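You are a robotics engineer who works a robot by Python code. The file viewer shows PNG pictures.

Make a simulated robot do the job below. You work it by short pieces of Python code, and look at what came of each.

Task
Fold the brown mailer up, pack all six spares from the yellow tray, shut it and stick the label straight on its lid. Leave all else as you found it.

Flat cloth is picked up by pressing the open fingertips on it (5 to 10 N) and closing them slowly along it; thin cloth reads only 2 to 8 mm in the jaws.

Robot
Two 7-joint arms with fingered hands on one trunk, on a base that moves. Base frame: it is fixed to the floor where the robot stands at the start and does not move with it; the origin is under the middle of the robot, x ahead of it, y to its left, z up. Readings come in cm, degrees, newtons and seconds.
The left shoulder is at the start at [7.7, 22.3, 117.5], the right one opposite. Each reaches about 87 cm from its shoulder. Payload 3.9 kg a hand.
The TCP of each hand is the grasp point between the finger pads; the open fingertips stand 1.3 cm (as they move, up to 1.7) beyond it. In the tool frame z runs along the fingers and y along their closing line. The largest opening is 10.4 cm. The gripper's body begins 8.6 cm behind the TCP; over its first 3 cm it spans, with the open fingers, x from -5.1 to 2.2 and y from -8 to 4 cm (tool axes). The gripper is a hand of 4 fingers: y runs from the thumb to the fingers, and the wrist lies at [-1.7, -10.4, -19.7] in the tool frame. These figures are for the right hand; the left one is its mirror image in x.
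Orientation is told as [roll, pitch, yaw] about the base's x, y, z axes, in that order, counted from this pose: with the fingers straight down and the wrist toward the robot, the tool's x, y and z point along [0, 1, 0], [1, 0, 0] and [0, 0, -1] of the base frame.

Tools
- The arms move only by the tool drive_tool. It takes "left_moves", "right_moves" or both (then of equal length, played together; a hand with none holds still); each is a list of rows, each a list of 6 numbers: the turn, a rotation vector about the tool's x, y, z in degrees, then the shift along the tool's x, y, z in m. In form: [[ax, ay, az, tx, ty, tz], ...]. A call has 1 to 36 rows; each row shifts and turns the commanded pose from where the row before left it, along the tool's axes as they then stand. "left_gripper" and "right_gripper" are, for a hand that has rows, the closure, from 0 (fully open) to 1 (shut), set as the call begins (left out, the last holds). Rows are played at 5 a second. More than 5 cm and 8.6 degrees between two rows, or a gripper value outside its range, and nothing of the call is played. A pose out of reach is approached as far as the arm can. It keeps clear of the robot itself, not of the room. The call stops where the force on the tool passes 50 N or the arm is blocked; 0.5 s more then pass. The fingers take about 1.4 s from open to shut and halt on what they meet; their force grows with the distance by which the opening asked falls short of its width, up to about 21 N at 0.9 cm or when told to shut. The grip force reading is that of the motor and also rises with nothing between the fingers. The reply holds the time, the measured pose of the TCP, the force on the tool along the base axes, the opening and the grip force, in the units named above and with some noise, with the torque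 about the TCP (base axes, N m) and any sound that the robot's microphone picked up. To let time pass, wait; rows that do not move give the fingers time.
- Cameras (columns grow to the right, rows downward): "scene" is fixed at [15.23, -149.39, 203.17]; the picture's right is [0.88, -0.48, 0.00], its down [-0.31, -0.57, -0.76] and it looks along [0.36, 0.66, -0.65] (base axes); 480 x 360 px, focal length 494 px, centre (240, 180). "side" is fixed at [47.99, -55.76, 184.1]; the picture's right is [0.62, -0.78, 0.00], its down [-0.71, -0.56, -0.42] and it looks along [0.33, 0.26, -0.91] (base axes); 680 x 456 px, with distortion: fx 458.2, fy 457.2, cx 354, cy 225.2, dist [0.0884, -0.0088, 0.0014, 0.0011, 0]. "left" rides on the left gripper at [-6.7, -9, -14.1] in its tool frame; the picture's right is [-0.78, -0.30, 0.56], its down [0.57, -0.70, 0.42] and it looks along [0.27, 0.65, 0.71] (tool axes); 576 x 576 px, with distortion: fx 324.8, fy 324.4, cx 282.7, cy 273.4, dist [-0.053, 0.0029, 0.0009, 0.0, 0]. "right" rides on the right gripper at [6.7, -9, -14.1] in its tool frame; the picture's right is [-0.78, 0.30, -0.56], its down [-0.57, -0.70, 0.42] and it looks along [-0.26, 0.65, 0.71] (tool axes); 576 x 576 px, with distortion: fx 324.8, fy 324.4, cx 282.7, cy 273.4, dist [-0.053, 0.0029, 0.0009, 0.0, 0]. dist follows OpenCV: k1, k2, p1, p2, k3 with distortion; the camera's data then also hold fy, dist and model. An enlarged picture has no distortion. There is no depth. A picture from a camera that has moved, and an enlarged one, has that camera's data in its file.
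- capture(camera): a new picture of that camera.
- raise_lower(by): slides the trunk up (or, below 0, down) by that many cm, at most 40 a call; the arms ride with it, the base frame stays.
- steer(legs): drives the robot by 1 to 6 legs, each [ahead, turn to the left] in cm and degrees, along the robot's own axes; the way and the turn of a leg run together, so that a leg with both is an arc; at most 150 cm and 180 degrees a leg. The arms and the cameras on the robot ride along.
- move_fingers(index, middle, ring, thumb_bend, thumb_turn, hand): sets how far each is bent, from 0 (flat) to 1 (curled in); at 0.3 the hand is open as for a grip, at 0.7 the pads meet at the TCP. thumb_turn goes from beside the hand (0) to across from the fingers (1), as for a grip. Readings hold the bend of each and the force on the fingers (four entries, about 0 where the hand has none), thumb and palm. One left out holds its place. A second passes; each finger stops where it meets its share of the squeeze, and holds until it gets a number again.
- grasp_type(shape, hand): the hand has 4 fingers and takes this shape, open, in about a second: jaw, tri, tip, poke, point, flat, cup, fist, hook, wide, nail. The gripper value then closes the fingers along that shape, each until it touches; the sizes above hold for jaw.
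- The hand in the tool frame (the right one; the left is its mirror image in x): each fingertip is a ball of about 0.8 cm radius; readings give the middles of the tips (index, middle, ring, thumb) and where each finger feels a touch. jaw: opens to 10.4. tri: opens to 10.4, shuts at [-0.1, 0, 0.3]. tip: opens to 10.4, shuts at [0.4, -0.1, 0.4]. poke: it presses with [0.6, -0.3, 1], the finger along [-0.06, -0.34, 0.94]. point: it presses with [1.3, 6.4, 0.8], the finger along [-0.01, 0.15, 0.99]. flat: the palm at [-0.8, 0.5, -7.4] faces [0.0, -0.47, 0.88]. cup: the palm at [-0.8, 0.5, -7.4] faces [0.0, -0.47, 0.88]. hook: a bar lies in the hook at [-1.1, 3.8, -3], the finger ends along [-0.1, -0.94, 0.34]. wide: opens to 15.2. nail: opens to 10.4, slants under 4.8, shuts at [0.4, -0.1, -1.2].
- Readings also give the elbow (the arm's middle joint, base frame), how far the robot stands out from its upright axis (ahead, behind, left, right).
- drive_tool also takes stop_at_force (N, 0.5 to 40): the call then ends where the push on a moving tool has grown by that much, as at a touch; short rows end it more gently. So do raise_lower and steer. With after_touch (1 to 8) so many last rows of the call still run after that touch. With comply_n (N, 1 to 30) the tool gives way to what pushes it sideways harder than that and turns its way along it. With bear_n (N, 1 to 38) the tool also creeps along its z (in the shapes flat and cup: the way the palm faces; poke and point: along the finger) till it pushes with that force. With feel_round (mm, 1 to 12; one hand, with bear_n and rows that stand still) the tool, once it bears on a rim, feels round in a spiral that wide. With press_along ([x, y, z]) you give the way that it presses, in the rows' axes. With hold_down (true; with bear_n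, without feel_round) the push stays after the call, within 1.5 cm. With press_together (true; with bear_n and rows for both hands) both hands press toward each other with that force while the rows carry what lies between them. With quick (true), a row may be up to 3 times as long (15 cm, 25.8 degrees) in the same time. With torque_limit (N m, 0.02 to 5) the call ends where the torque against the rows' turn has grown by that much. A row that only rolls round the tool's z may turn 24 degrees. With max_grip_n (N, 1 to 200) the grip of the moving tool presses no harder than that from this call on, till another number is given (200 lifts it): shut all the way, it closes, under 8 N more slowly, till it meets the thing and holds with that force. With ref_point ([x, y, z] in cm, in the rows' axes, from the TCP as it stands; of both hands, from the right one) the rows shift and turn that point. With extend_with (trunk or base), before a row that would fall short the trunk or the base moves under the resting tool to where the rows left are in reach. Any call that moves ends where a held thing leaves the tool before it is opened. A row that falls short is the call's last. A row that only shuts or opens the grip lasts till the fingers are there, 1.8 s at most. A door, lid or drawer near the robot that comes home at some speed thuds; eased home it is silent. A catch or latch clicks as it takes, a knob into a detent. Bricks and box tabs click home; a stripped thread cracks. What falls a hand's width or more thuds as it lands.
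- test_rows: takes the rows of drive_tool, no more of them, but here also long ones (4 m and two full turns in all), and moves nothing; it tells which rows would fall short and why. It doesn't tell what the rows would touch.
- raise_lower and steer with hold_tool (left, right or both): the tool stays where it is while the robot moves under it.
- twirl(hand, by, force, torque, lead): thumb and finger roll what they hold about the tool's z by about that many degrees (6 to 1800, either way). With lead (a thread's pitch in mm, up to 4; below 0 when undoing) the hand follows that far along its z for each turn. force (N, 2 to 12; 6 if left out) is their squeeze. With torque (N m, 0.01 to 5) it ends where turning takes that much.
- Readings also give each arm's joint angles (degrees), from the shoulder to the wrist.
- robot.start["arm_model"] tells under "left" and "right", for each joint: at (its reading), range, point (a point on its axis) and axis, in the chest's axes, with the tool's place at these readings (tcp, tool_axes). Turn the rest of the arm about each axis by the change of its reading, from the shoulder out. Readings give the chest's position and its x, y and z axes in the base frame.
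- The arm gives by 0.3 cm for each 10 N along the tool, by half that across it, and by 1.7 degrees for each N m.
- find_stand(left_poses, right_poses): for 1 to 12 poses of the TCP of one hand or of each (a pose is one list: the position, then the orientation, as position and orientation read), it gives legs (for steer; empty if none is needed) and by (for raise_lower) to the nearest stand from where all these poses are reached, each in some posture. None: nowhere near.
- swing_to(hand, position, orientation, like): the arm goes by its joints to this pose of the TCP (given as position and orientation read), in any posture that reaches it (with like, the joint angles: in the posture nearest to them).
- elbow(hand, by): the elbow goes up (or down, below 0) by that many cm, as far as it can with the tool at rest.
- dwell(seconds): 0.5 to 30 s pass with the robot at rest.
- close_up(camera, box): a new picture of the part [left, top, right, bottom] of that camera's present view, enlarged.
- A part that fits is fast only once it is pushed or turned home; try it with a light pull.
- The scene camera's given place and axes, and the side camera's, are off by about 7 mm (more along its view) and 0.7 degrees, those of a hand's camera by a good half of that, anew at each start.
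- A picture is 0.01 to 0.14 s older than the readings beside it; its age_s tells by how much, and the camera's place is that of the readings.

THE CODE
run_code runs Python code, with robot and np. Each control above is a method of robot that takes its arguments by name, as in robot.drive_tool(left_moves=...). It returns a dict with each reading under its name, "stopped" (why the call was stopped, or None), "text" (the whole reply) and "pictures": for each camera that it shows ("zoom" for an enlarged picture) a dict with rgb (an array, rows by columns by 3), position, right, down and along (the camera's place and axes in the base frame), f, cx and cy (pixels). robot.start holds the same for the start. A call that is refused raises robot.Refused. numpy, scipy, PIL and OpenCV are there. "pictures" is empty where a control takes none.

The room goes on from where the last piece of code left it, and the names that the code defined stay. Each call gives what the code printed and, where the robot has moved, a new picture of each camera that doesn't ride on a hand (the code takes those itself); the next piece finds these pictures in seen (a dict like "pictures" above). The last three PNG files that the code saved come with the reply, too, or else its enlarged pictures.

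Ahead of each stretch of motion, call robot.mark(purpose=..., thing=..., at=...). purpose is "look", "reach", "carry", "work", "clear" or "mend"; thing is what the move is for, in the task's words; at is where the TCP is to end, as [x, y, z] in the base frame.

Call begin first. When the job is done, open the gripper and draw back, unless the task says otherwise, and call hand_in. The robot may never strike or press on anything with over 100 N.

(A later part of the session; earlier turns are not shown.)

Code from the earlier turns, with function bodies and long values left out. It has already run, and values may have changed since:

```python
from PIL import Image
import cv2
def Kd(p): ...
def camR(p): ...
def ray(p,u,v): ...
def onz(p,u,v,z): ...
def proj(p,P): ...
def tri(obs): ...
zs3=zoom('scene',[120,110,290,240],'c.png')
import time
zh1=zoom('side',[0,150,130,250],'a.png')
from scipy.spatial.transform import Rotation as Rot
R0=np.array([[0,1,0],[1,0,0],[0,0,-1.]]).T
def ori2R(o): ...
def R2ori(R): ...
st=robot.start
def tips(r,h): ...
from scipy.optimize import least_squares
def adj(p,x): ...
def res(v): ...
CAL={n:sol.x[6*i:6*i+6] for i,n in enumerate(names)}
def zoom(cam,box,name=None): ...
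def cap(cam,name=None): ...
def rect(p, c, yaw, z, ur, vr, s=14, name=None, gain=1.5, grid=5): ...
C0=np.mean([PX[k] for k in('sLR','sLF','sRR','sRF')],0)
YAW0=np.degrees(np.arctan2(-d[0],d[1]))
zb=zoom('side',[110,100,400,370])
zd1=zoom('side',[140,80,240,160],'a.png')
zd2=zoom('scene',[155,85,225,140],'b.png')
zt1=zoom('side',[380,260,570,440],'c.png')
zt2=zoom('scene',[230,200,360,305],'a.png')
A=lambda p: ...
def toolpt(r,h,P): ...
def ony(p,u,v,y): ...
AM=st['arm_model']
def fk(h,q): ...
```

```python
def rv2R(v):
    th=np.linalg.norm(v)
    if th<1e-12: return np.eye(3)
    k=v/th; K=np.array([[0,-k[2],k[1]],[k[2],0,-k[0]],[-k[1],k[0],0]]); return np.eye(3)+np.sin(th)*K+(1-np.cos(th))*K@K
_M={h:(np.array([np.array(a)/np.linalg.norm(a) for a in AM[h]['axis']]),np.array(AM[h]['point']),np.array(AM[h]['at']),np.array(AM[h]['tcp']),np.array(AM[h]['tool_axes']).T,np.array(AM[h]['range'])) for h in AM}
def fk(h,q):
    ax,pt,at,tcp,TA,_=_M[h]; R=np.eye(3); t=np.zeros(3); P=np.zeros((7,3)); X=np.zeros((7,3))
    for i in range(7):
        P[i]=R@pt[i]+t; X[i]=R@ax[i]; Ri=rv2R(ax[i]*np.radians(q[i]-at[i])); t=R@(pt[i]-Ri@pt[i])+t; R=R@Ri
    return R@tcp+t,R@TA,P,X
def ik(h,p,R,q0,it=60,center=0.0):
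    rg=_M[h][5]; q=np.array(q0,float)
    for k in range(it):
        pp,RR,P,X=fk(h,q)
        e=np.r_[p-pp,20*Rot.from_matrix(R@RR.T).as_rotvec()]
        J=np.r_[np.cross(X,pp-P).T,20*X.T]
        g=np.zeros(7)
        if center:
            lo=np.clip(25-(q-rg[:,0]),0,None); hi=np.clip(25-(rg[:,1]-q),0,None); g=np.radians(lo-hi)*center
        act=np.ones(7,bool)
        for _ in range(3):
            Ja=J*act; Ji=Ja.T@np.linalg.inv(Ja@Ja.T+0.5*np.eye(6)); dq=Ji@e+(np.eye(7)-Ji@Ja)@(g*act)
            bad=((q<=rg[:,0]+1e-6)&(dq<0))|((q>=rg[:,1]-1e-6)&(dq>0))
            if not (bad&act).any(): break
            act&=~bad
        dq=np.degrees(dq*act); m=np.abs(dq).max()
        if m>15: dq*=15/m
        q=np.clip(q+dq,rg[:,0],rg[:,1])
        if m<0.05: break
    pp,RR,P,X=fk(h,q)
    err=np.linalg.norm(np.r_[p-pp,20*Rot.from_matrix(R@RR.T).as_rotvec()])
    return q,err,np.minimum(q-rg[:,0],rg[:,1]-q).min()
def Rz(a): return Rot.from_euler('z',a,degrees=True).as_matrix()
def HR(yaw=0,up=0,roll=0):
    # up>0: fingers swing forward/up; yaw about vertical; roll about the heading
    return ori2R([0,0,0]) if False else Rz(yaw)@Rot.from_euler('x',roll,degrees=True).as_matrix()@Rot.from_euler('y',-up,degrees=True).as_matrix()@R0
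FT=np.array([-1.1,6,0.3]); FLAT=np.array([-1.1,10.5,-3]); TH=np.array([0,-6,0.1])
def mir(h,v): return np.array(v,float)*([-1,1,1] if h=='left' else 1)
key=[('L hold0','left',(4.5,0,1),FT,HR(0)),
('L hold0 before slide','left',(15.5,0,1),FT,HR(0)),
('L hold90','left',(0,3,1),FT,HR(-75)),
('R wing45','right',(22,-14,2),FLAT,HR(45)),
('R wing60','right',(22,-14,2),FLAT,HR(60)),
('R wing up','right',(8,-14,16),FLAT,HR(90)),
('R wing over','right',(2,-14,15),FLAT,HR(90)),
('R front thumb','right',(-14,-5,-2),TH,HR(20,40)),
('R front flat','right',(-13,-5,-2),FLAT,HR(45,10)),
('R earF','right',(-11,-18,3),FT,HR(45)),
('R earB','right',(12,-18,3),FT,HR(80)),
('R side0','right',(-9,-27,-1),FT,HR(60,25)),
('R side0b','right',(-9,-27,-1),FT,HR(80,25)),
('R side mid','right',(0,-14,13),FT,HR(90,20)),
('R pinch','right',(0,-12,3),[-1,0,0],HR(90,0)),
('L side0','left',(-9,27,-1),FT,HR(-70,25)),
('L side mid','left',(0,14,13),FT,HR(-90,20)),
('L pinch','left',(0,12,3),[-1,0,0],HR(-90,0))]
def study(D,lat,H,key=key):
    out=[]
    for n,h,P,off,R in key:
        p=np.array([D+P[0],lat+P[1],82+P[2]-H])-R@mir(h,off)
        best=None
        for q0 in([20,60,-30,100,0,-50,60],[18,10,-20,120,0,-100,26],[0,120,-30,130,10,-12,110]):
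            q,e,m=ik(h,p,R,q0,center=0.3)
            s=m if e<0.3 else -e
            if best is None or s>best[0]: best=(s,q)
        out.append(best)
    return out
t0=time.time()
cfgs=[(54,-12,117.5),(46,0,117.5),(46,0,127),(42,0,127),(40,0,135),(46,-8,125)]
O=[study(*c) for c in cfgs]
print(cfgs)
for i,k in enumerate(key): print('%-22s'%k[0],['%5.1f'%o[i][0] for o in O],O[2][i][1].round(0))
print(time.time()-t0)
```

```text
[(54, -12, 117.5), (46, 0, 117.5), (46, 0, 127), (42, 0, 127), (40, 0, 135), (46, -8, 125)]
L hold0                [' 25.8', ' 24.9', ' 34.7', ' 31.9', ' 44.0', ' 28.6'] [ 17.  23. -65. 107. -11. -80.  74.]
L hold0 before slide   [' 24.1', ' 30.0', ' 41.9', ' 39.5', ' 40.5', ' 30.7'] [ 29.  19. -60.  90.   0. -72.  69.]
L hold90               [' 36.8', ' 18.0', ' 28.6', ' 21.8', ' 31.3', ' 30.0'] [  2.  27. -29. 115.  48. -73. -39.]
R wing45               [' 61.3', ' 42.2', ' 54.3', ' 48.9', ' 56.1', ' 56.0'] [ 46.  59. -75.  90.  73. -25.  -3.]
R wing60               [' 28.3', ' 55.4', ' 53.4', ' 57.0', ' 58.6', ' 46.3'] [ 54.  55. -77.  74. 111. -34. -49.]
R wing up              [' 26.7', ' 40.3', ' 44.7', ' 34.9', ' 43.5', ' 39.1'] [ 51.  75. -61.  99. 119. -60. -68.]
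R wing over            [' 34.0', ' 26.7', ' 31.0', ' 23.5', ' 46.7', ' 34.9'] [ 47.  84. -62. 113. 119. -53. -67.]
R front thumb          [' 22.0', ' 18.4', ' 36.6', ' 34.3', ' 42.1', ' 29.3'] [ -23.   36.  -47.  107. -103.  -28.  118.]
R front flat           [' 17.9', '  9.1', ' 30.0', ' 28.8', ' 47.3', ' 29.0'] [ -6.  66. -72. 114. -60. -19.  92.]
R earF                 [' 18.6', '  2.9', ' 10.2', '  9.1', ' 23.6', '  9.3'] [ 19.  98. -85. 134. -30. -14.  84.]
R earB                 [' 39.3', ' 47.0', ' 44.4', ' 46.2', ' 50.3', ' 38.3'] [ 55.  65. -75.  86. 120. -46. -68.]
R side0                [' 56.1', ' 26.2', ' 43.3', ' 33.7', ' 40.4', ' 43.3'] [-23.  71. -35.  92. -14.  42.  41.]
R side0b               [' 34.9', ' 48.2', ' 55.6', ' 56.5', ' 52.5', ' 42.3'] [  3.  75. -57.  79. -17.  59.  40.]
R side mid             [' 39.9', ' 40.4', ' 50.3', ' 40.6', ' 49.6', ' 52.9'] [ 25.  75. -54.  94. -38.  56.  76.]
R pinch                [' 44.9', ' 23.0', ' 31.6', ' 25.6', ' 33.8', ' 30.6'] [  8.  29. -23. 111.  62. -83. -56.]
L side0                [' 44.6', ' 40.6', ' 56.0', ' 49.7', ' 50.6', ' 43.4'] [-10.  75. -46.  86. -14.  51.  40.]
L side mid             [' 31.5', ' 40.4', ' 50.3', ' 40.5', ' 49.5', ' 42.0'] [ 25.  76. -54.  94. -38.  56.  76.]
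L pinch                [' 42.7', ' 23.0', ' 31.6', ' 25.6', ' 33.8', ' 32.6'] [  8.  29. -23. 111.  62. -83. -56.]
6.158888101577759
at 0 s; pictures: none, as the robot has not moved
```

```python
TZ=82.0
BOX={'c':np.array([C0[0],C0[1],TZ]),'yaw':YAW0,'tilt':0.0,'ue':-4.2}
def B(u,v=None,w=None):
    p=np.array(u,float) if v is None else np.array([u,v,w],float)
    return BOX['c']+p@Rz(BOX['yaw']).T
def Binv(P): return (np.array(P,float)-BOX['c'])@Rz(BOX['yaw'])
def BR(yaw=0,up=0,roll=0): return HR(BOX['yaw']+yaw,up,roll)
PAN={'base':(None,None,None,[(-8.35,-12.7),(8.35,-12.7),(8.35,12.7),(-8.35,12.7)]),
'front':('base',(-8.35,0),(0,1,0),[(-8.35,-12.4),(-16.2,-12.4),(-16.2,12.4),(-8.35,12.4)]),
'back':('base',(8.35,0),(0,-1,0),[(8.35,-12.4),(16.25,-12.4),(16.25,12.4),(8.35,12.4)]),
'lid':('back',(16.25,0),(0,-1,0),[(16.25,-11.65),(32.65,-11.65),(32.65,11.65),(16.25,11.65)]),
'flap':('lid',(32.65,0),(0,-1,0),[(32.65,-11.2),(38.5,-11.2),(40,-9.7),(40,9.7),(38.5,11.2),(32.65,11.2)])}
for s,n in((1,'L'),(-1,'R')):
    PAN['eF'+n]=('front',(0,s*12.4),(s,0,0),[(-8.7,s*12.4),(-8.7,s*20.4),(-14.4,s*20.4),(-15.7,s*18),(-16.0,s*12.4)])
    PAN['eB'+n]=('back',(0,s*12.4),(s,0,0),[(8.7,s*12.4),(8.7,s*20.4),(14.5,s*20.4),(15.8,s*18),(16.1,s*12.4)])
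    PAN['w'+n]=('lid',(0,s*11.65),(s,0,0),[(16.5,s*11.65),(16.9,s*13.3),(18.2,s*15),(20.5,s*16.9),(23.3,s*18.6),(29.6,s*18.6),(32,s*11.65)])
    PAN['s'+n]=('base',(0,s*12.7),(s,0,0),[(-8.5,s*12.7),(-8.5,s*20.7),(8.5,s*20.7),(8.5,s*12.7)])
    PAN['p'+n]=('s'+n,(0,s*20.7),(s,0,0),[(-8.1,s*20.7),(-8.1,s*21.3),(8.1,s*21.3),(8.1,s*20.7)])
    PAN['i'+n]=('p'+n,(0,s*21.3),(s,0,0),[(-8.05,s*21.3),(-7.85,s*29),(7.85,s*29),(8.05,s*21.3)])
ANG={k:0.0 for k in PAN}
def panT(k,ang):
    par,h,ax,_=PAN[k]
    if par is None:
        R=rv2R(np.array([0,-1,0])*np.radians(BOX['tilt'])); p=np.array([BOX['ue'],0,0]); return R,p-R@p
    Rp,tp=panT(par,ang); R=rv2R(np.array(ax,float)*np.radians(ang[k])); p=np.array([h[0],h[1],0.3]); return Rp@R,Rp@(p-R@p)+tp
def panP(k,uv,ang=None,w=0.3):
    R,t=panT(k,ang or ANG); uv=np.atleast_2d(uv); return np.c_[uv,np.full(len(uv),w)]@R.T+t
def overlay(p,ang=None,name=None,only=None,gain=1.4,extra=None):
    im=np.clip(p['rgb']*gain,0,255).astype(np.uint8).copy()
    for k in (only or PAN):
        P=B(panP(k,PAN[k][3],ang)); Q=np.concatenate([np.linspace(P[i],P[(i+1)%len(P)],8) for i in range(len(P))])
        if ((Q-p['position'])@np.array(p['along'])).min()<3: continue
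        cv2.polylines(im,[(proj(p,Q)*16).astype(np.int32)],True,(0,255,255),1,cv2.LINE_AA,4)
    if extra is not None:
        for q in proj(p,extra): cv2.circle(im,(int(q[0]),int(q[1])),3,(255,0,0),1)
    if name: Image.fromarray(im).save(name)
    return im
overlay(zb,name='a.png'); overlay(A(zs3),name='b.png')
# ---- motion helpers
from scipy.spatial.transform import Slerp
from scipy.interpolate import PchipInterpolator
LAST=dict(st); CMD={h:(np.array(st[h+'_position'],float),ori2R(st[h+'_orientation'])) for h in('left','right')}
def meas(h): return np.array(LAST[h+'_position'],float),ori2R(LAST[h+'_orientation'])
def at(h,P,off,R): return (B(P)-R@mir(h,off),R)     # tool point off at box point P
def path(h,wps,step=3.5,dstep=7.0,n=None,start=None,ease=True):
    W=[start or CMD[h]]+list(wps)
    d=[max(np.linalg.norm(b[0]-a[0])/step,np.degrees(Rot.from_matrix(a[1].T@b[1]).magnitude())/dstep,1e-3) for a,b in zip(W,W[1:])]
    s=np.r_[0,np.cumsum(d)]
    Pi=PchipInterpolator(s,np.array([w[0] for w in W])); Si=Slerp(s,Rot.from_matrix([w[1] for w in W]))
    m=n or max(1,int(np.ceil(s[-1]))+(1 if ease and s[-1]>2 else 0))
    while True:
        wt=np.ones(m)
        if ease and m>=4: wt[0]=wt[-1]=0.55
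        t=np.clip(np.cumsum(wt)/wt.sum()*s[-1],0,s[-1])
        out=[(Pi(x),Si(x).as_matrix()) for x in t]
        r=np.array(torows(W[0],out))
        if n or (np.linalg.norm(r[:,3:],axis=1).max()<0.049 and np.linalg.norm(r[:,:3],axis=1).max()<8.5): return out
        m+=1
def torows(s,poses):
    rows=[];p,R=s
    for q,Q in poses:
        rows.append([float(x) for x in np.r_[np.degrees(Rot.from_matrix(R.T@Q).as_rotvec()),R.T@(q-p)/100]]); p,R=q,Q
    return rows
def rep(r,hs=('left','right')):
    print('t',r.get('t'),'stopped',r.get('stopped'), [l for l in r['text'].split('\n') if any(w in l.lower() for w in('sound','click','thud','heard','short','crack'))])
    for h in hs:
        if h+'_position' not in r: continue
        p,R=meas(h)
        print(' ',h,'pos',p,'box',Binv(p),'ori',r[h+'_orientation'],'err',p-CMD[h][0],'%.1f'%np.degrees(Rot.from_matrix(R.T@CMD[h][1]).magnitude()),'F',r[h+'_ft_force'],'open',r[h+'_opening'],'ff',r.get(h+'_finger forces'),'q',np.round(r[h+'_joint angles']).tolist())
def upd(r):
    LAST.update({k:v for k,v in r.items() if k!='pictures'}); return r
def sync(h): CMD[h]=meas(h)
def both(L,R,**k):
    n=max(len(path('left',L,**k)),len(path('right',R,**k))); return path('left',L,n=n,**k),path('right',R,n=n,**k)
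def drive(left=None,right=None,lg=None,rg=None,quiet=False,**kw):
    P={h:p for h,p in(('left',left),('right',right)) if p is not None}
    n=max(len(p) for p in P.values())
    for h in P: P[h]=list(P[h])+[P[h][-1]]*(n-len(P[h]))
    for i in range(0,n,36):
        a={h+'_moves':torows(CMD[h],P[h][i:i+36]) for h in P}
        if i==0:
            if lg is not None: a['left_gripper']=lg
            if rg is not None: a['right_gripper']=rg
        r=upd(robot.drive_tool(**a,**kw))
        for h in P:
            CMD[h]=P[h][min(i+35,n-1)]
            if r['stopped'] or 'bear_n' in kw or 'comply_n' in kw: sync(h)
        if r['stopped']: break
    if not quiet: rep(r,tuple(P))
    return r
def test(left=None,right=None):
    a={h+'_moves':torows(CMD[h],p) for h,p in(('left',left),('right',right)) if p is not None}
    r=robot.test_rows(**a); print(r['text'][:700]); return r
def mark(purpose,thing,p): robot.mark(purpose=purpose,thing=thing,at=[round(float(x),1) for x in (p[0] if isinstance(p,tuple) else p)])
Lw=[(B(-2.3,1,7),BR(0)),(B(-2.3,1,3),BR(0))]
test(left=path('left',Lw+[(B(-2.3,1,1.3),BR(0)),(B(-13.8,1,1.3),BR(0)),(B(-13.8,1,1.8),BR(0,12))],step=6,dstep=20))
Bc=BOX['c'].copy(); BOX['c']=B(-11.5,0,0)
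test(right=path('right',[at('right',(10,-25,12),FLAT,BR(30)),at('right',(20,-22,2),FLAT,BR(55)),at('right',(20,-12,2),FLAT,BR(55)),at('right',(17,-10,9),FLAT,BR(75,15)),at('right',(10,-10,12.5),FLAT,BR(85,15)),at('right',(6,-10,12.5),FLAT,BR(85,15))],step=6,dstep=20))
BOX['c']=Bc
```

```text
every row is in reach
left fingertips at the last pose, as now bent (base frame): [[57.0, -12.3, 84.9], [56.8, -10.1, 84.8], [56.3, -7.7, 85.2], [45.3, -12.9, 82.6]]
right hand would fall short: row 9, 10, 11, 12, 13, 14, 15, 18, 19, 21 (row 9: joint 1, 2 at its end (1 is at the shoulder); short by 1.5 cm and 3.0 degrees; another posture of the arm reaches the last pose; with extend_with the robot looks for a place from which the rows are in reach)
right fingertips at the last pose, as now bent (base frame): [[59.0, -25.4, 90.0], [61.3, -25.1, 90.0], [63.7, -25.2, 90.3], [60.9, -36.9, 87.1]]
at 0 s; pictures: scene, side, a.png, b.png
```

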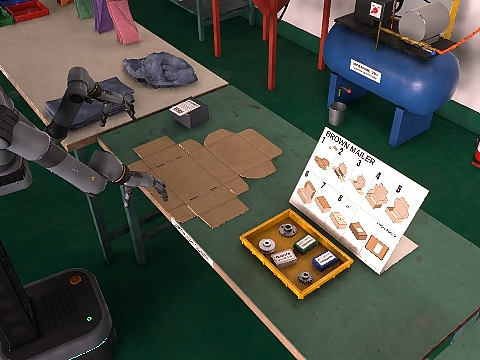

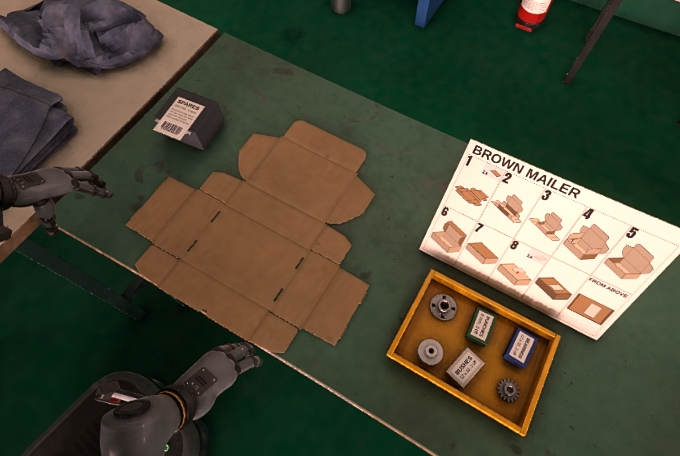

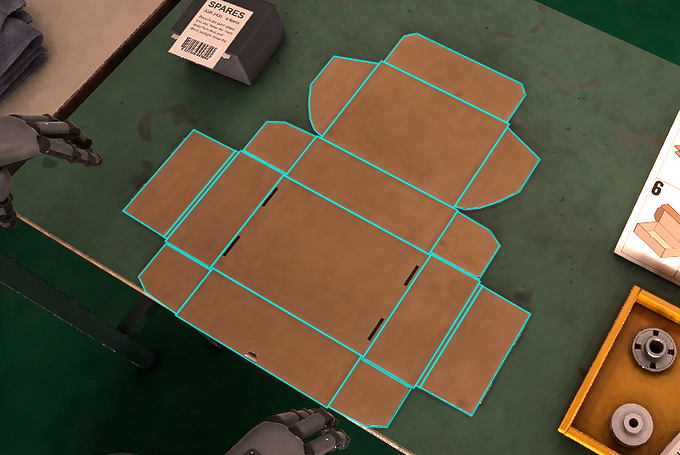

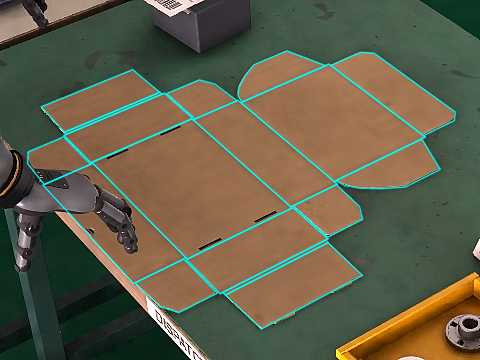

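```python
def chest(): return np.array(LAST['chest position'],float),np.array(LAST['chest axes'],float).T
def ikw(h,pose,q0,center=0.3,dz=0):
    c,Rc=chest(); return ik(h,Rc.T@(pose[0]-c-[0,0,dz]),Rc.T@pose[1],q0,center=center)
def follow(h,poses,q0,center=0.3,dz=0,show=True):
    q=q0;out=[]
    for p in poses:
        q,e,m=ikw(h,p,q,center,dz); out.append((q,e,m))
        if show: print(q.round(0),'err %.1f margin %.0f'%(e,m))
    return out
BOX['c']=B(-11.5,0,0)
Rw=[at('right',(16,-25,12),FLAT,BR(45)),at('right',(20,-22,2),FLAT,BR(50)),at('right',(20,-12,2),FLAT,BR(55)),at('right',(17,-10,9),FLAT,BR(75,15)),at('right',(10,-10,12.5),FLAT,BR(80,15)),at('right',(6,-10,12.5),FLAT,BR(80,15))]
BOX['c']=Bc
o=follow('right',Rw,[40,70,-70,90,40,-10,40])
print(); follow('right',Rw,[20,70,-50,90,-40,20,100]);
mark('reach','brown mailer lid',Rw[0])
r=upd(robot.grasp_type(shape='flat',hand='right')); rep(r,('right',)); print(r['right_fingertips'],r['right_bend'])
```

```text
[  80.   66. -122.   43.   -2.   60.   85.] err 0.0 margin 25
[  72.   44. -147.   23.   32.   64.   72.] err 2.7 margin 0
[  71.   43. -122.   26.    4.   60.   79.] err 0.0 margin 24
[  76.   41. -147.   26.   38.   81.   56.] err 3.5 margin 0
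[  75.   53. -122.   35.    9.   83.   58.] err 0.0 margin 25
[  79.   65. -121.   55.    4.   74.   57.] err 0.0 margin 26

[ 59.  63. -66.  34. -48.  70.  97.] err 0.0 margin 32
[  70.   43. -147.   19.   33.   66.   73.] err 2.6 margin 0
[  71.   43. -123.   26.    4.   60.   79.] err 0.0 margin 24
[  76.   41. -147.   26.   38.   81.   56.] err 3.5 margin 0
[  75.   53. -122.   35.    9.   83.   58.] err 0.0 margin 25
[  79.   65. -121.   55.    4.   74.   57.] err 0.0 margin 26
t 0.9 stopped None []
  right pos [ 42.79 -30.36  95.84] box [-24.81 -15.85  13.84] ori [0.1, 0.1, 0.0] err [0. 0. 0.] 0.0 F [0.5, 0.5, 0.0] open 0.02 ff [0.0, 0.0, 0.0, 0.0, 0.1, 0.0] q [-0.0, 147.0, -33.0, 144.0, 10.0, -12.0, 125.0]
[[1.63, 9.09, -1.74], [-1.1, 10.32, -1.68], [-3.8, 9.36, -2.04], [4.71, 5.12, -4.5]] [0.03, 0.02, 0.03, 0.74, 0.05]
at 1 s; pictures: scene, side
```

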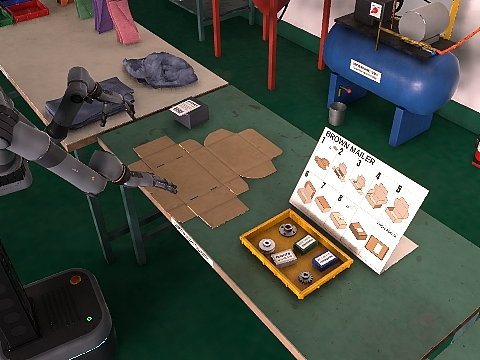

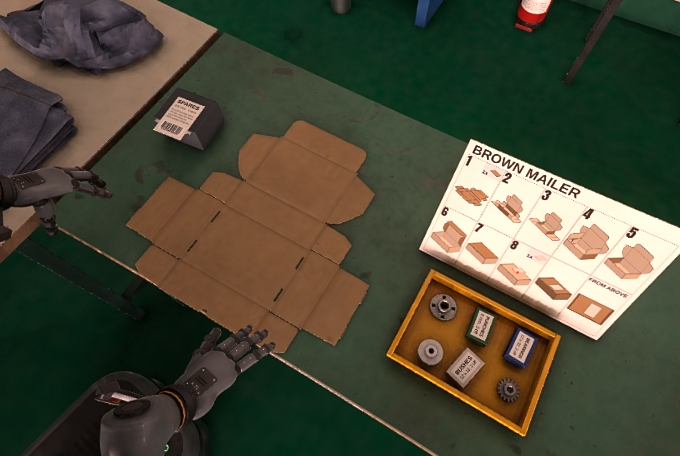

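```python
FLAT=np.array([-1.1,10.32,-1.68]); FIDX=np.array([1.63,9.09,-1.74]); FRING=np.array([-3.8,9.36,-2.04]); FTH=np.array([4.71,5.12,-4.5])
for n,a,b in [('lab FL',(135,285),(104,157)),('lab FR',(282,342),(168,202)),('lab RR',(420,151),(306,137)),('lab RL',(276,97),(238,93)),('disp FR bottom',(411,396),(243,289)),
              ('disp RR top',(492,127),(360,134)),('disp FR top',(364,303),(233,198))]:
    print(n,tri([(zd1,*a),(zd2,*b)]))
for n,a,b in [('tray FL',(118,244),(50,128)),('tray RL',(235,24),(223,29)),('tray RR',(555,191),(441,208)),('tray FR',(461,439),(262,332)),
 ('flange top',(266,117),(216,91)),('pulley top',(231,233),(145,147)),('gear top',(427,326),(277,256)),
 ('green a',(349,121),(292,116)),('green b',(399,144),(320,138)),('green c',(370,213),(268,175)),('green d',(319,192),(237,150)),
 ('blue a',(449,171),(357,171)),('blue b',(499,199),(388,199)),('blue c',(464,271),(330,233)),('blue d',(412,244),(298,204)),
 ('grey a',(324,223),(225,167)),('grey b',(365,262),(246,200)),('grey c',(311,323),(178,222)),('grey d',(270,284),(158,189))]:
    print(n,tri([(zt1,*a),(zt2,*b)]))
```

```text
lab FL (array([73.6 , 26.43, 89.55]), [0.01, 0.01])
lab FR (array([75.37, 19.32, 89.52]), [0.2, 0.2])
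lab RR (array([86.42, 22.23, 89.52]), [0.12, 0.12])
lab RL (array([84.52, 29.33, 89.71]), [0.02, 0.02])
disp FR bottom (array([79.39, 18.34, 81.98]), [0.01, 0.01])
disp RR top (array([89.45, 20.53, 89.71]), [0.01, 0.01])
disp FR top (array([79.31, 18.35, 89.11]), [0.03, 0.03])
tray FL (array([ 66.62, -50.8 ,  84.72]), [0.04, 0.04])
tray RL (array([ 88.23, -47.56,  85.17]), [0.01, 0.01])
tray RR (array([ 92.75, -76.84,  85.14]), [0.01, 0.01])
tray FR (array([ 71.27, -80.2 ,  84.72]), [0.01, 0.01])
flange top (array([ 83.03, -54.4 ,  84.9 ]), [0.02, 0.02])
pulley top (array([ 73.08, -57.56,  85.11]), [0.08, 0.08])
gear top (array([ 76.92, -73.98,  84.64]), [0.07, 0.07])
green a (array([ 87.69, -60.27,  84.28]), [0.27, 0.27])
green b (array([ 88.08, -64.56,  85.16]), [0.07, 0.07])
green c (array([ 81.64, -65.69,  84.63]), [0.04, 0.04])
green d (array([ 80.75, -61.49,  84.38]), [0.16, 0.16])
blue a (array([ 89.04, -69.15,  84.5 ]), [0.11, 0.11])
blue b (array([ 89.35, -73.53,  84.9 ]), [0.03, 0.03])
blue c (array([ 82.47, -74.17,  84.76]), [0.06, 0.06])
blue d (array([ 81.91, -69.81,  84.49]), [0.18, 0.18])
grey a (array([ 78.52, -63.11,  84.87]), [0.0, 0.0])
grey b (array([ 77.98, -67.43,  84.9 ]), [0.03, 0.03])
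grey c (array([ 71.27, -66.55,  84.74]), [0.04, 0.04])
grey d (array([ 71.73, -62.32,  84.72]), [0.02, 0.02])
at 1 s; pictures: none, as the robot has not moved
```

```python
BOX['c']=B(-11.5,0,0)
fold=[('Lhold0','left',at('left',(-2.3,1,1.3),[0,0,0],BR(0))),('Lhold90','left',at('left',(0,10,1.3),[0,0,0],BR(-80))),
('wing0','right',at('right',(20,-21,1.5),FLAT,BR(65,10))),('wingup','right',at('right',(17,-9,9),FLAT,BR(80,35))),('wingover','right',at('right',(6,-9,12.5),FLAT,BR(85,35))),
('front0','right',at('right',(-14,-8,-2),FLAT,BR(50,35))),('front1','right',at('right',(-8,-8,5.5),FLAT,BR(50,25))),
('earF','right',at('right',(-11,-17,3),FLAT,BR(45,0))),('earB','right',at('right',(13,-16,3),FLAT,BR(90,0))),
('Rside0','right',at('right',(-9,-27,-1),FT,BR(75,25))),('Rmid','right',at('right',(0,-14,13),FT,BR(90,20))),('Rpinch','right',at('right',(0,-12.5,4),[-1,0,0],BR(90))),
('Lside0','left',at('left',(-9,27,-1),FT,BR(-75,25))),('LearF','left',at('left',(-11,18,3),FT,BR(-50,0))),('LearB','left',at('left',(12,18,3),FT,BR(-90,10))),('Lpinch','left',at('left',(0,12.5,4),[-1,0,0],BR(-90)))]
BOX['c']=Bc
pack=[('blue','right',(np.array([85.7,-71.7,83.6]),HR(-84))),('gear','right',(np.array([76.9,-74,83.6]),HR(-40))),('put','right',(B(0,5,2),BR(0))),('put90','right',(B(0,5,2),BR(-80))),('label','left',(np.array([75.5,23,89.5]),HR(14.8,90)))]
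def score(S,keyp):
    x,y,hd,H=S; Rc=Rz(hd); out=[]
    for n,h,(p,R) in keyp:
        best=-99
        for q0 in([20,60,-30,100,0,-50,60],[40,60,-70,80,-40,40,80],[18,10,-20,120,0,-100,26]):
            q,e,m=ik(h,Rc.T@(p-[x,y,H]),Rc.T@R,q0,center=0.3)
            best=max(best,m if e<0.3 else -e)
            if best>24: break
        out.append(int(best))
    return out
print([k[0] for k in fold]);print([k[0] for k in pack])
for S in[(8,0,0),(10,-19,8.7),(14,-19,8.7),(18,-19,8.7),(14,-25,8.7),(14,-19,0),(18,-22,0)]:
    print(S)
    for H in(117.5,128): print('   fold',H,score(S+(H,),fold))
    for H in(108,117.5): print('   pack',H,score(S+(H,),pack))
print(robot.find_stand(right_poses=[[85.7,-71.7,83.6,0,0,-84],[65,-6,84,0,0,8]],left_poses=[[75.5,23,89.5,0,-90,14.8]])['text'])
```

```text
['Lhold0', 'Lhold90', 'wing0', 'wingup', 'wingover', 'front0', 'front1', 'earF', 'earB', 'Rside0', 'Rmid', 'Rpinch', 'Lside0', 'LearF', 'LearB', 'Lpinch']
['blue', 'gear', 'put', 'put90', 'label']
(8, 0, 0)
   fold 117.5 [31, 24, -1, 0, 31, 25, 18, 15, 28, 27, 33, 33, 20, -2, 37, 23]
   fold 128 [25, 34, -5, -4, 24, 39, 40, 32, -1, 20, 37, 24, 38, 6, 68, 27]
   pack 108 [-13, -6, 25, 17, 36]
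   pack 117.5 [-14, -7, 32, 15, 23]
(10, -19, 8.7)
   fold 117.5 [22, 36, 24, 56, 49, 17, 12, 0, 43, 42, 35, 35, 41, 1, 24, 35]
   fold 128 [32, 28, 25, 41, 59, 24, 28, 17, 24, 58, 43, 26, 58, 14, 24, 26]
   pack 108 [0, 48, 23, 15, 23]
   pack 117.5 [-2, 57, 28, 11, 24]
(14, -19, 8.7)
   fold 117.5 [18, 28, 24, 62, 41, 13, 9, 0, 42, 27, 28, 27, 27, 0, 24, 27]
   fold 128 [27, 41, 32, 57, 57, 33, 22, 15, 24, 48, 36, 39, 48, 12, 27, 39]
   pack 108 [25, 49, 23, 12, 23]
   pack 117.5 [28, 57, 24, 4, 24]
(18, -19, 8.7)
   fold 117.5 [13, 21, 24, 53, 33, 7, 1, -1, 35, 27, 18, 20, 29, -2, 31, 20]
   fold 128 [24, 35, 39, 62, 49, 26, 15, 14, 24, 38, 29, 32, 38, 12, 34, 32]
   pack 108 [36, 45, 18, 0, 23]
   pack 117.5 [29, 51, 24, 0, 24]
(14, -25, 8.7)
   fold 117.5 [12, 30, 24, 56, 38, 17, 8, -1, 43, 30, 25, 30, 33, 0, 27, 30]
   fold 128 [25, 43, 26, 59, 54, 30, 26, 10, 24, 49, 32, 42, 49, 13, 32, 41]
   pack 108 [36, 41, 23, 15, 28]
   pack 117.5 [29, 50, 24, 10, 31]
(14, -19, 0)
   fold 117.5 [13, 22, 24, 49, 47, 22, 10, 0, 46, 40, 32, 34, 24, -1, 50, 21]
   fold 128 [26, 35, 24, 46, 62, 26, 27, 14, 24, 58, 41, 24, 29, 3, 46, 33]
   pack 108 [26, 44, 22, 15, 23]
   pack 117.5 [-1, 54, 27, 11, 25]
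(18, -22, 0)
   fold 117.5 [6, 16, 61, 51, 37, 18, 7, -1, 41, 31, 24, 28, 24, 0, 49, 14]
   fold 128 [20, 30, 24, 56, 53, 25, 25, 10, 24, 50, 32, 40, 30, 4, 61, 27]
   pack 108 [31, 41, 23, 12, 25]
   pack 117.5 [29, 50, 25, 7, 28]
legs: [[0.0, -26.6], [33.54, 0.0], [0.0, 26.6]]
by: -10.0
at 1 s; pictures: scene, side
```

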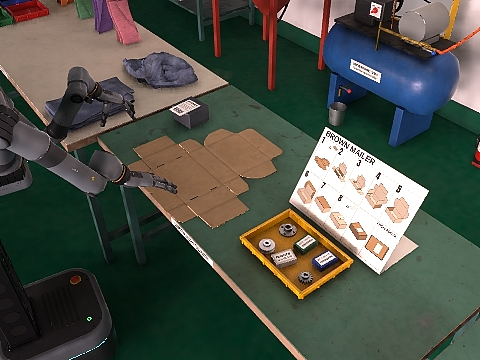

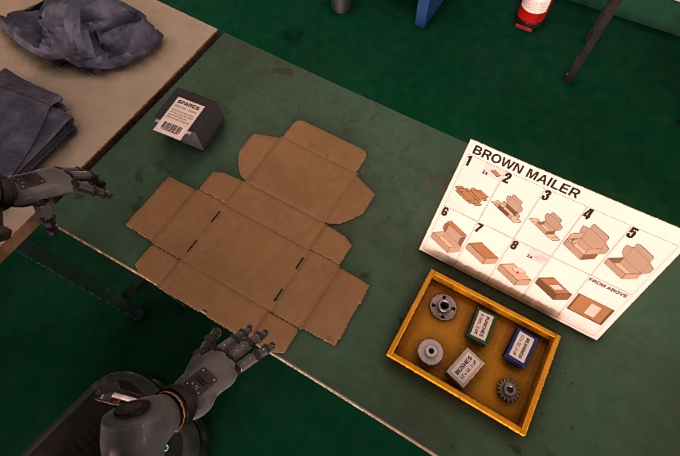

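```python
mark('reach','brown mailer',[66,5,109])
r=upd(robot.steer(legs=[[0,-53.6],[23.6,0],[0,62.3]])); print(r['stopped'],r['robot x, y, heading'])
r=upd(robot.raise_lower(by=10)); sync('left'); sync('right'); rep(r); print(r['chest position'],r['chest axes'],r['robot x, y, heading'])
```

```text
None [13.45, -18.92, 7.3]
t 9.8 stopped None []
  left pos [ 60.2    0.86 109.19] box [-2.89 12.39 27.19] ori [0.0, 0.1, 7.1] err [0. 0. 0.] 0.0 F [-0.5, 0.1, 0.1] open 10.38 ff [0.0, 0.0, 0.0, 0.0, 0.0, 0.0] q [19.0, 8.0, -21.0, 133.0, -2.0, -114.0, 26.0]
  right pos [ 59.83 -43.71 105.72] box [ -9.98 -31.61  23.72] ori [0.1, 0.0, 7.3] err [0. 0. 0.] 0.0 F [-0.4, 0.1, -0.3] open 0.02 ff [0.1, 0.0, 0.0, 0.0, 0.0, 0.0] q [-0.0, 147.0, -33.0, 144.0, 10.0, -12.0, 125.0]
[13.6, -18.96, 127.38] [[0.9923, 0.1241, -0.0003], [-0.1241, 0.9923, 0.0004], [0.0004, -0.0003, 1.0]] [13.45, -18.92, 7.2]
at 10 s; pictures: scene, side
```

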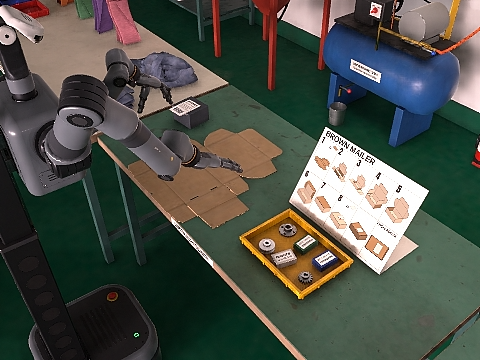

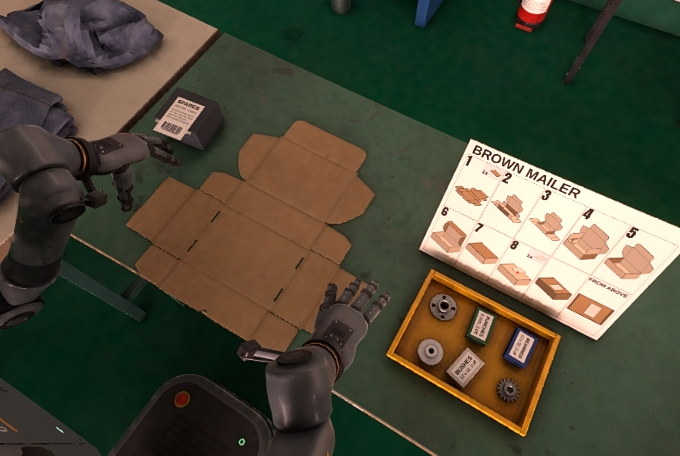

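```python
mark('reach','brown mailer',B(-2.2,0,1.4))
r=drive(left=path('left',[(B(-2.2,2,9),BR(0)),(B(-2.2,0,3.2),BR(0))]),lg=0.2)
print(r['left_fingertips'],Binv(tips(r,'left')))
r=drive(left=path('left',[(B(-2.2,0,0.4),BR(0))],step=0.3,ease=False),stop_at_force=7)
print(r['text']); print(Binv(tips(r,'left')))
```

```text
t 12.1 stopped None []
  left pos [ 62.66 -11.03  85.29] box [-2.25  0.27  3.29] ori [0.3, 0.0, 8.8] err [-0.09  0.26  0.09] 0.3 F [-0.2, -0.1, 0.5] open 8.31 ff [0.1, 0.1, 0.1, 0.0, 0.1, 0.0] q [9.0, 12.0, -48.0, 103.0, -15.0, -77.0, 56.0]
[[-1.12, 4.9, 0.42], [1.06, 4.94, 0.37], [3.36, 4.96, 0.07], [0.07, -4.96, 0.3]] [[ 2.65 -0.84  2.86]
 [ 2.69  1.34  2.93]
 [ 2.7   3.64  3.24]
 [-7.21  0.33  2.99]]
t 14.5 stopped stopped in row 9 (left hand): the force on the tool changed by as much as was asked; the commanded pose now lies on the row's line, as far along as the tool got []
  left pos [ 62.61 -11.12  83.59] box [-2.31  0.18  1.59] ori [-0.1, -0.6, 8.9] err [0. 0. 0.] 0.0 F [-0.7, 0.1, 2.0] open 8.4 ff [0.0, 1.9, 0.0, 0.0, 0.1, 0.0] q [9.0, 12.0, -49.0, 100.0, -16.0, -74.0, 57.0]
t: 14.5
left_position: [62.61, -11.12, 83.59]
left_orientation: [-0.1, -0.6, 8.9]
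left_ft_force: [-0.7, 0.1, 2.0]
left_torque: [0.01, -0.08, 0.02]
left_opening: 8.4
left_gripper_force: 0.1
left_shape: jaw
left_bend: [0.39, 0.38, 0.38, 0.38, 0.99]
left_finger forces: [0.0, 1.9, 0.0, 0.0, 0.1, 0.0]
left_fingertips: [[-1.12, 4.9, 0.42], [1.12, 4.94, 0.35], [3.36, 4.96, 0.07], [0.07, -4.96, 0.3]]
left_touch: [-, [1.13, 5.11, 1.34], -, -]
left_joint angles: [8.6, 12.3, -48.7, 100.1, -16.4, -74.3, 57.0]
left_elbow: [23.8, 8.7, 99.16]
right_position: [59.79, -43.7, 105.8]
right_orientation: [0.1, 0.0, 7.3]
right_ft_force: [0.1, 0.1, -0.2]
right_torque: [0.01, 0.02, 0.04]
right_opening: 0.02
right_gripper_force: 0.0
right_shape: flat
right_bend: [0.01, 0.0, 0.0, 0.33, 0.0]
right_finger forces: [0.1, 0.0, 0.0, 0.1, 0.0, 0.0]
right_fingertips: [[1.57, 9.26, -2.03], [-1.06, 10.6, -1.9], [-3.89, 9.77, -2.26], [4.18, 5.64, -4.67]]
right_joint angles: [-0.2, 146.9, -32.9, 143.8, 9.8, -12.0, 125.2]
right_elbow: [27.94, -56.96, 150.92]
left joints allow a turn about the tool's z of: [250.0, -40.0]
trunk travel left (down, up): [-72.7, 21.3]
robot x, y, heading: [13.45, -18.92, 7.2]
stands out: [57.1, 24.1, 32.9, 47.0]
chest position: [13.65, -18.98, 127.38]
chest axes: [[0.9923, 0.1241, 0.0004], [-0.1241, 0.9923, 0.0], [-0.0004, -0.0001, 1.0]]
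stopped in row 9 (left hand): the force on the tool changed by as much as was asked; the commanded pose now lies on the row's line, as far along as the tool got
[[ 2.59 -0.92  1.22]
 [ 2.62  1.32  1.29]
 [ 2.63  3.56  1.57]
 [-7.27  0.23  1.24]]
at 14 s; pictures: scene, side
```

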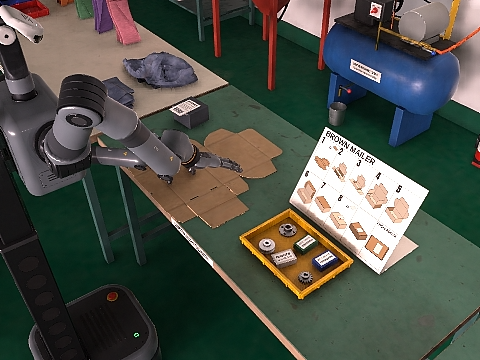

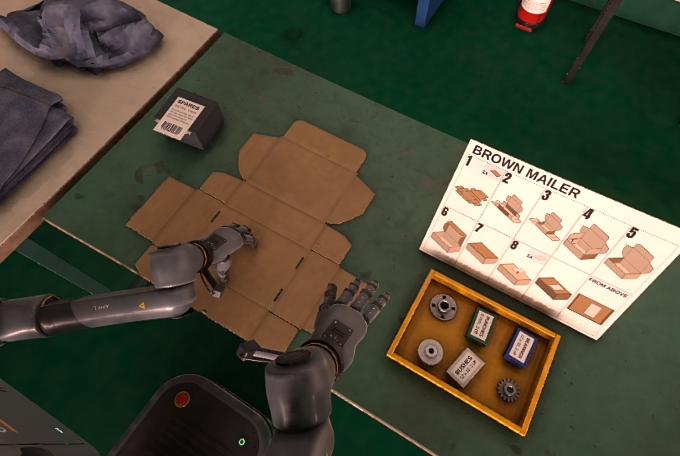

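```python
CMD['left']=(B(-2.2,0,1.59),BR(0))
mark('work','brown mailer',B(-13.7,0,1.4))
r=drive(left=path('left',[(B(-2.2,0,1.3),BR(0))],n=2)+path('left',[(B(-6.2,0,1.3),BR(0))],start=(B(-2.2,0,1.3),BR(0)),n=4))
print(r['left_touch'],r['left_fingertips'])
z=zoom('side',[110,100,400,370]); overlay(z,name='a.png');
```

```text
t 16.2 stopped None []
  left pos [ 58.75 -11.8   83.37] box [-6.23  0.09  1.37] ori [0.1, -0.8, 8.8] err [-0.05  0.09  0.07] 0.8 F [2.2, 1.2, 6.9] open 8.07 ff [0.0, 6.5, 0.0, 0.0, 0.3, 0.1] q [3.0, 14.0, -52.0, 105.0, -21.0, -75.0, 58.0]
[None, [1.1, 5.27, 1.26], None, None] [[-1.12, 4.9, 0.42], [1.11, 5.13, 0.31], [3.36, 4.96, 0.07], [0.03, -5.19, 0.22]]
at 16 s; pictures: scene, side, a.png
```

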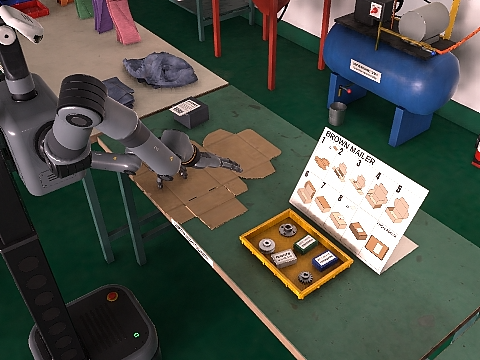

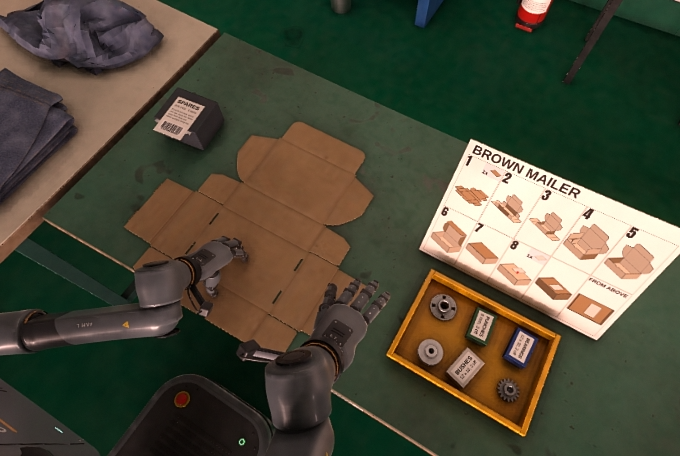

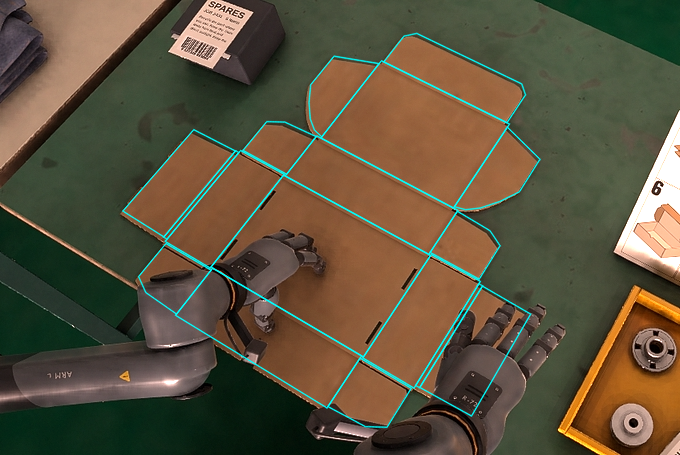

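```python
def fit(obs,free,apply=True):
    # obs: (picture, panel, (u,v), (px,py)); free: names of angles and of x,y,yaw,tilt
    def get(): return [BOX['c'][0] if f=='x' else BOX['c'][1] if f=='y' else BOX[f] if f in('yaw','tilt') else ANG[f] for f in free]
    def put(x):
        for f,a in zip(free,x):
            if f=='x': BOX['c']=np.array([a,BOX['c'][1],BOX['c'][2]])
            elif f=='y': BOX['c']=np.array([BOX['c'][0],a,BOX['c'][2]])
            elif f in('yaw','tilt'): BOX[f]=a
            else: ANG[f]=a
    x0=get()
    def rs(x):
        put(x); return np.concatenate([proj(p,B(panP(k,uv)))[0]-px for p,k,uv,px in obs]+[(np.array(x)-x0)*0.003])
    s=least_squares(rs,x0); put(s.x if apply else x0)
    print({f:round(float(a),2) for f,a in zip(free,s.x)},'res',s.fun[:2*len(obs)].round(0))
def dark_centroid(p,px,r=14):
    x,y=int(px[0]),int(px[1]); g=p['rgb'][y-r:y+r+1,x-r:x+r+1].astype(float)[...,0]
    m=np.clip(np.median(g)*0.65-g,0,None); yy,xx=np.mgrid[-r:r+1,-r:r+1]
    return np.array([x+(m*xx).sum()/m.sum(),y+(m*yy).sum()/m.sum()])
SL={'LR':(4.42,12.12),'LF':(-4.42,12.12),'RR':(4.42,-12.12),'RF':(-4.42,-12.12)}
fit([(z,'base',SL[k],dark_centroid(z,px)) for k,px in(('LR',(266,201)),('RR',(408,279)),('RF',(374,333)))],['x','y','yaw'])
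mark('mend','brown mailer',B(-3.8,0,1.9))
drive(left=path('left',[(B(-3.8,0,2.0),BR(0))],n=2))
r=upd(robot.move_fingers(index=0.27,middle=0.15,ring=0.3,thumb_bend=0.5,hand='left')); print(r['left_fingertips'],r['left_bend'],r['left_finger forces'])
```

```text
{'x': 64.39, 'y': -10.94, 'yaw': 8.74} res [-0. -0.  0. -0. -0.  0.]
t 17.2 stopped None []
  left pos [ 60.49 -11.28  83.62] box [-3.9   0.25  1.62] ori [0.0, -0.2, 8.9] err [-0.14  0.23 -0.38] 0.3 F [0.3, 0.3, 0.0] open 8.12 ff [0.0, 0.1, 0.0, 0.0, 0.0, 0.0] q [6.0, 13.0, -50.0, 104.0, -18.0, -76.0, 57.0]
[[-1.14, 5.85, 0.28], [1.07, 7.93, -0.24], [3.51, 6.04, 0.06], [-0.17, -3.5, 0.26]] [0.31, 0.19, 0.3, 0.6, 0.98] [0.1, 0.1, 0.1, 0.0, 0.1, 0.0]
at 18 s; pictures: scene, side
```

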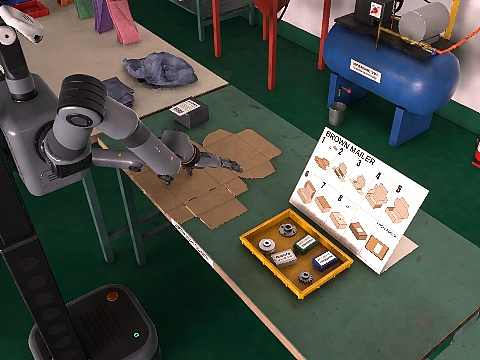

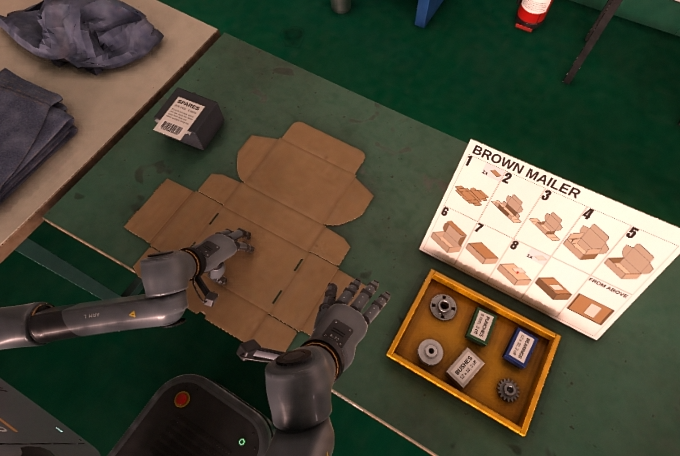

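```python
CMD['left']=(CMD['left'][0]+[0,0,-0.42],CMD['left'][1])
mark('work','brown mailer',B(-14.6,0,1.3))
RL=BR(0,-3,-2.7)
drive(left=path('left',[(B(-3.6,0,1.55),RL)],n=1),quiet=True)
p0=CMD['left'][0]
r=drive(left=[(p0,RL)]*2+path('left',[(p0+B(-4,0,0)-B(0,0,0),RL)],n=4),bear_n=7)
print(r['left_touch'],r['left_fingertips'])
z=zoom('side',[110,100,400,370]); overlay(z,name='a.png');
```

```text
t 20.9 stopped None []
  left pos [ 56.93 -12.02  83.5 ] box [-7.53  0.06  1.5 ] ori [-2.4, 1.9, 8.6] err [0. 0. 0.] 0.0 F [3.5, 0.7, 7.1] open 8.32 ff [0.0, 0.0, 6.7, 0.1, 0.0, 0.0] q [0.0, 14.0, -51.0, 109.0, -19.0, -76.0, 57.0]
[None, None, [3.94, 6.34, 0.75], None] [[-1.33, 6.3, 0.11], [1.06, 8.51, -0.29], [3.46, 5.84, 0.06], [-0.21, -3.71, 0.37]]
at 21 s; pictures: scene, side, a.png
```

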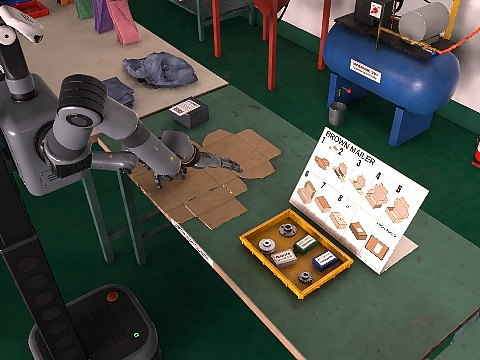

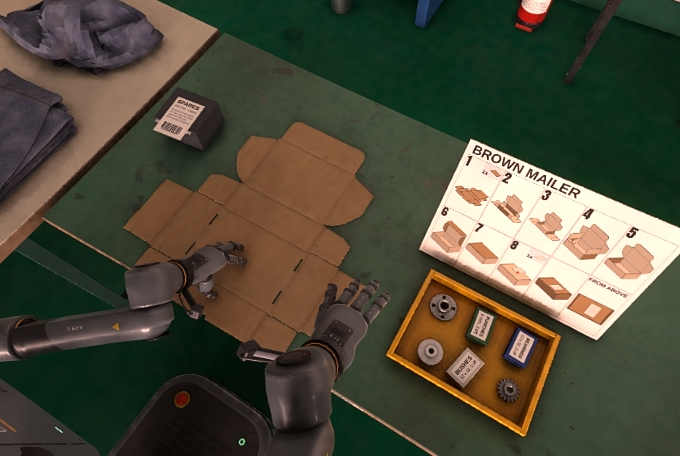

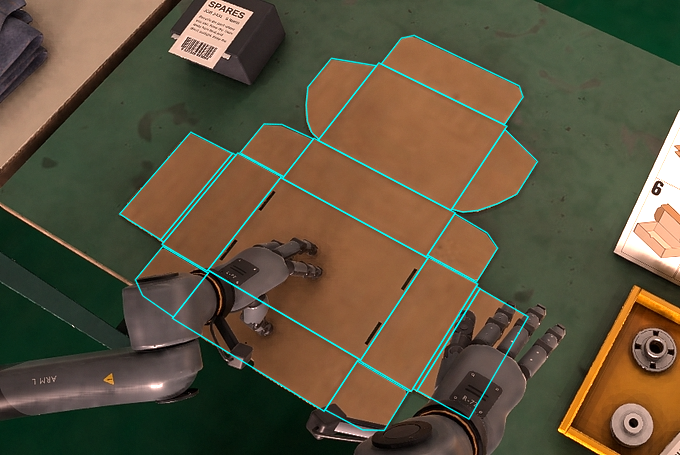

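```python
pl=cap('left'); pr=cap('right')
def zoom_at(cam,P,half,name=None):
    p=cap(cam); c=proj(p,P)[0]; H,W=p['rgb'].shape[:2]; hx=half*W/max(W,H); hy=half*H/max(W,H)
    c=np.clip(c,[hx,hy],[W-hx,H-hy]); return zoom(cam,[c[0]-hx,c[1]-hy,c[0]+hx,c[1]+hy],name)
ze=zoom_at('side',B(-15,-12,0),70)
rect(ze,BOX['c'],BOX['yaw'],82.0,(-20,-10),(-26,2),s=35,name='a.png',grid=1);
ze2=zoom_at('right',B(-15,-18,0),90)
rect(ze2,BOX['c'],BOX['yaw'],82.0,(-20,-10),(-30,-6),s=40,name='b.png',grid=1);
Image.fromarray(pl['rgb']).save('c.png')
```

```text
at 21 s; pictures: a.png, b.png, c.png
```

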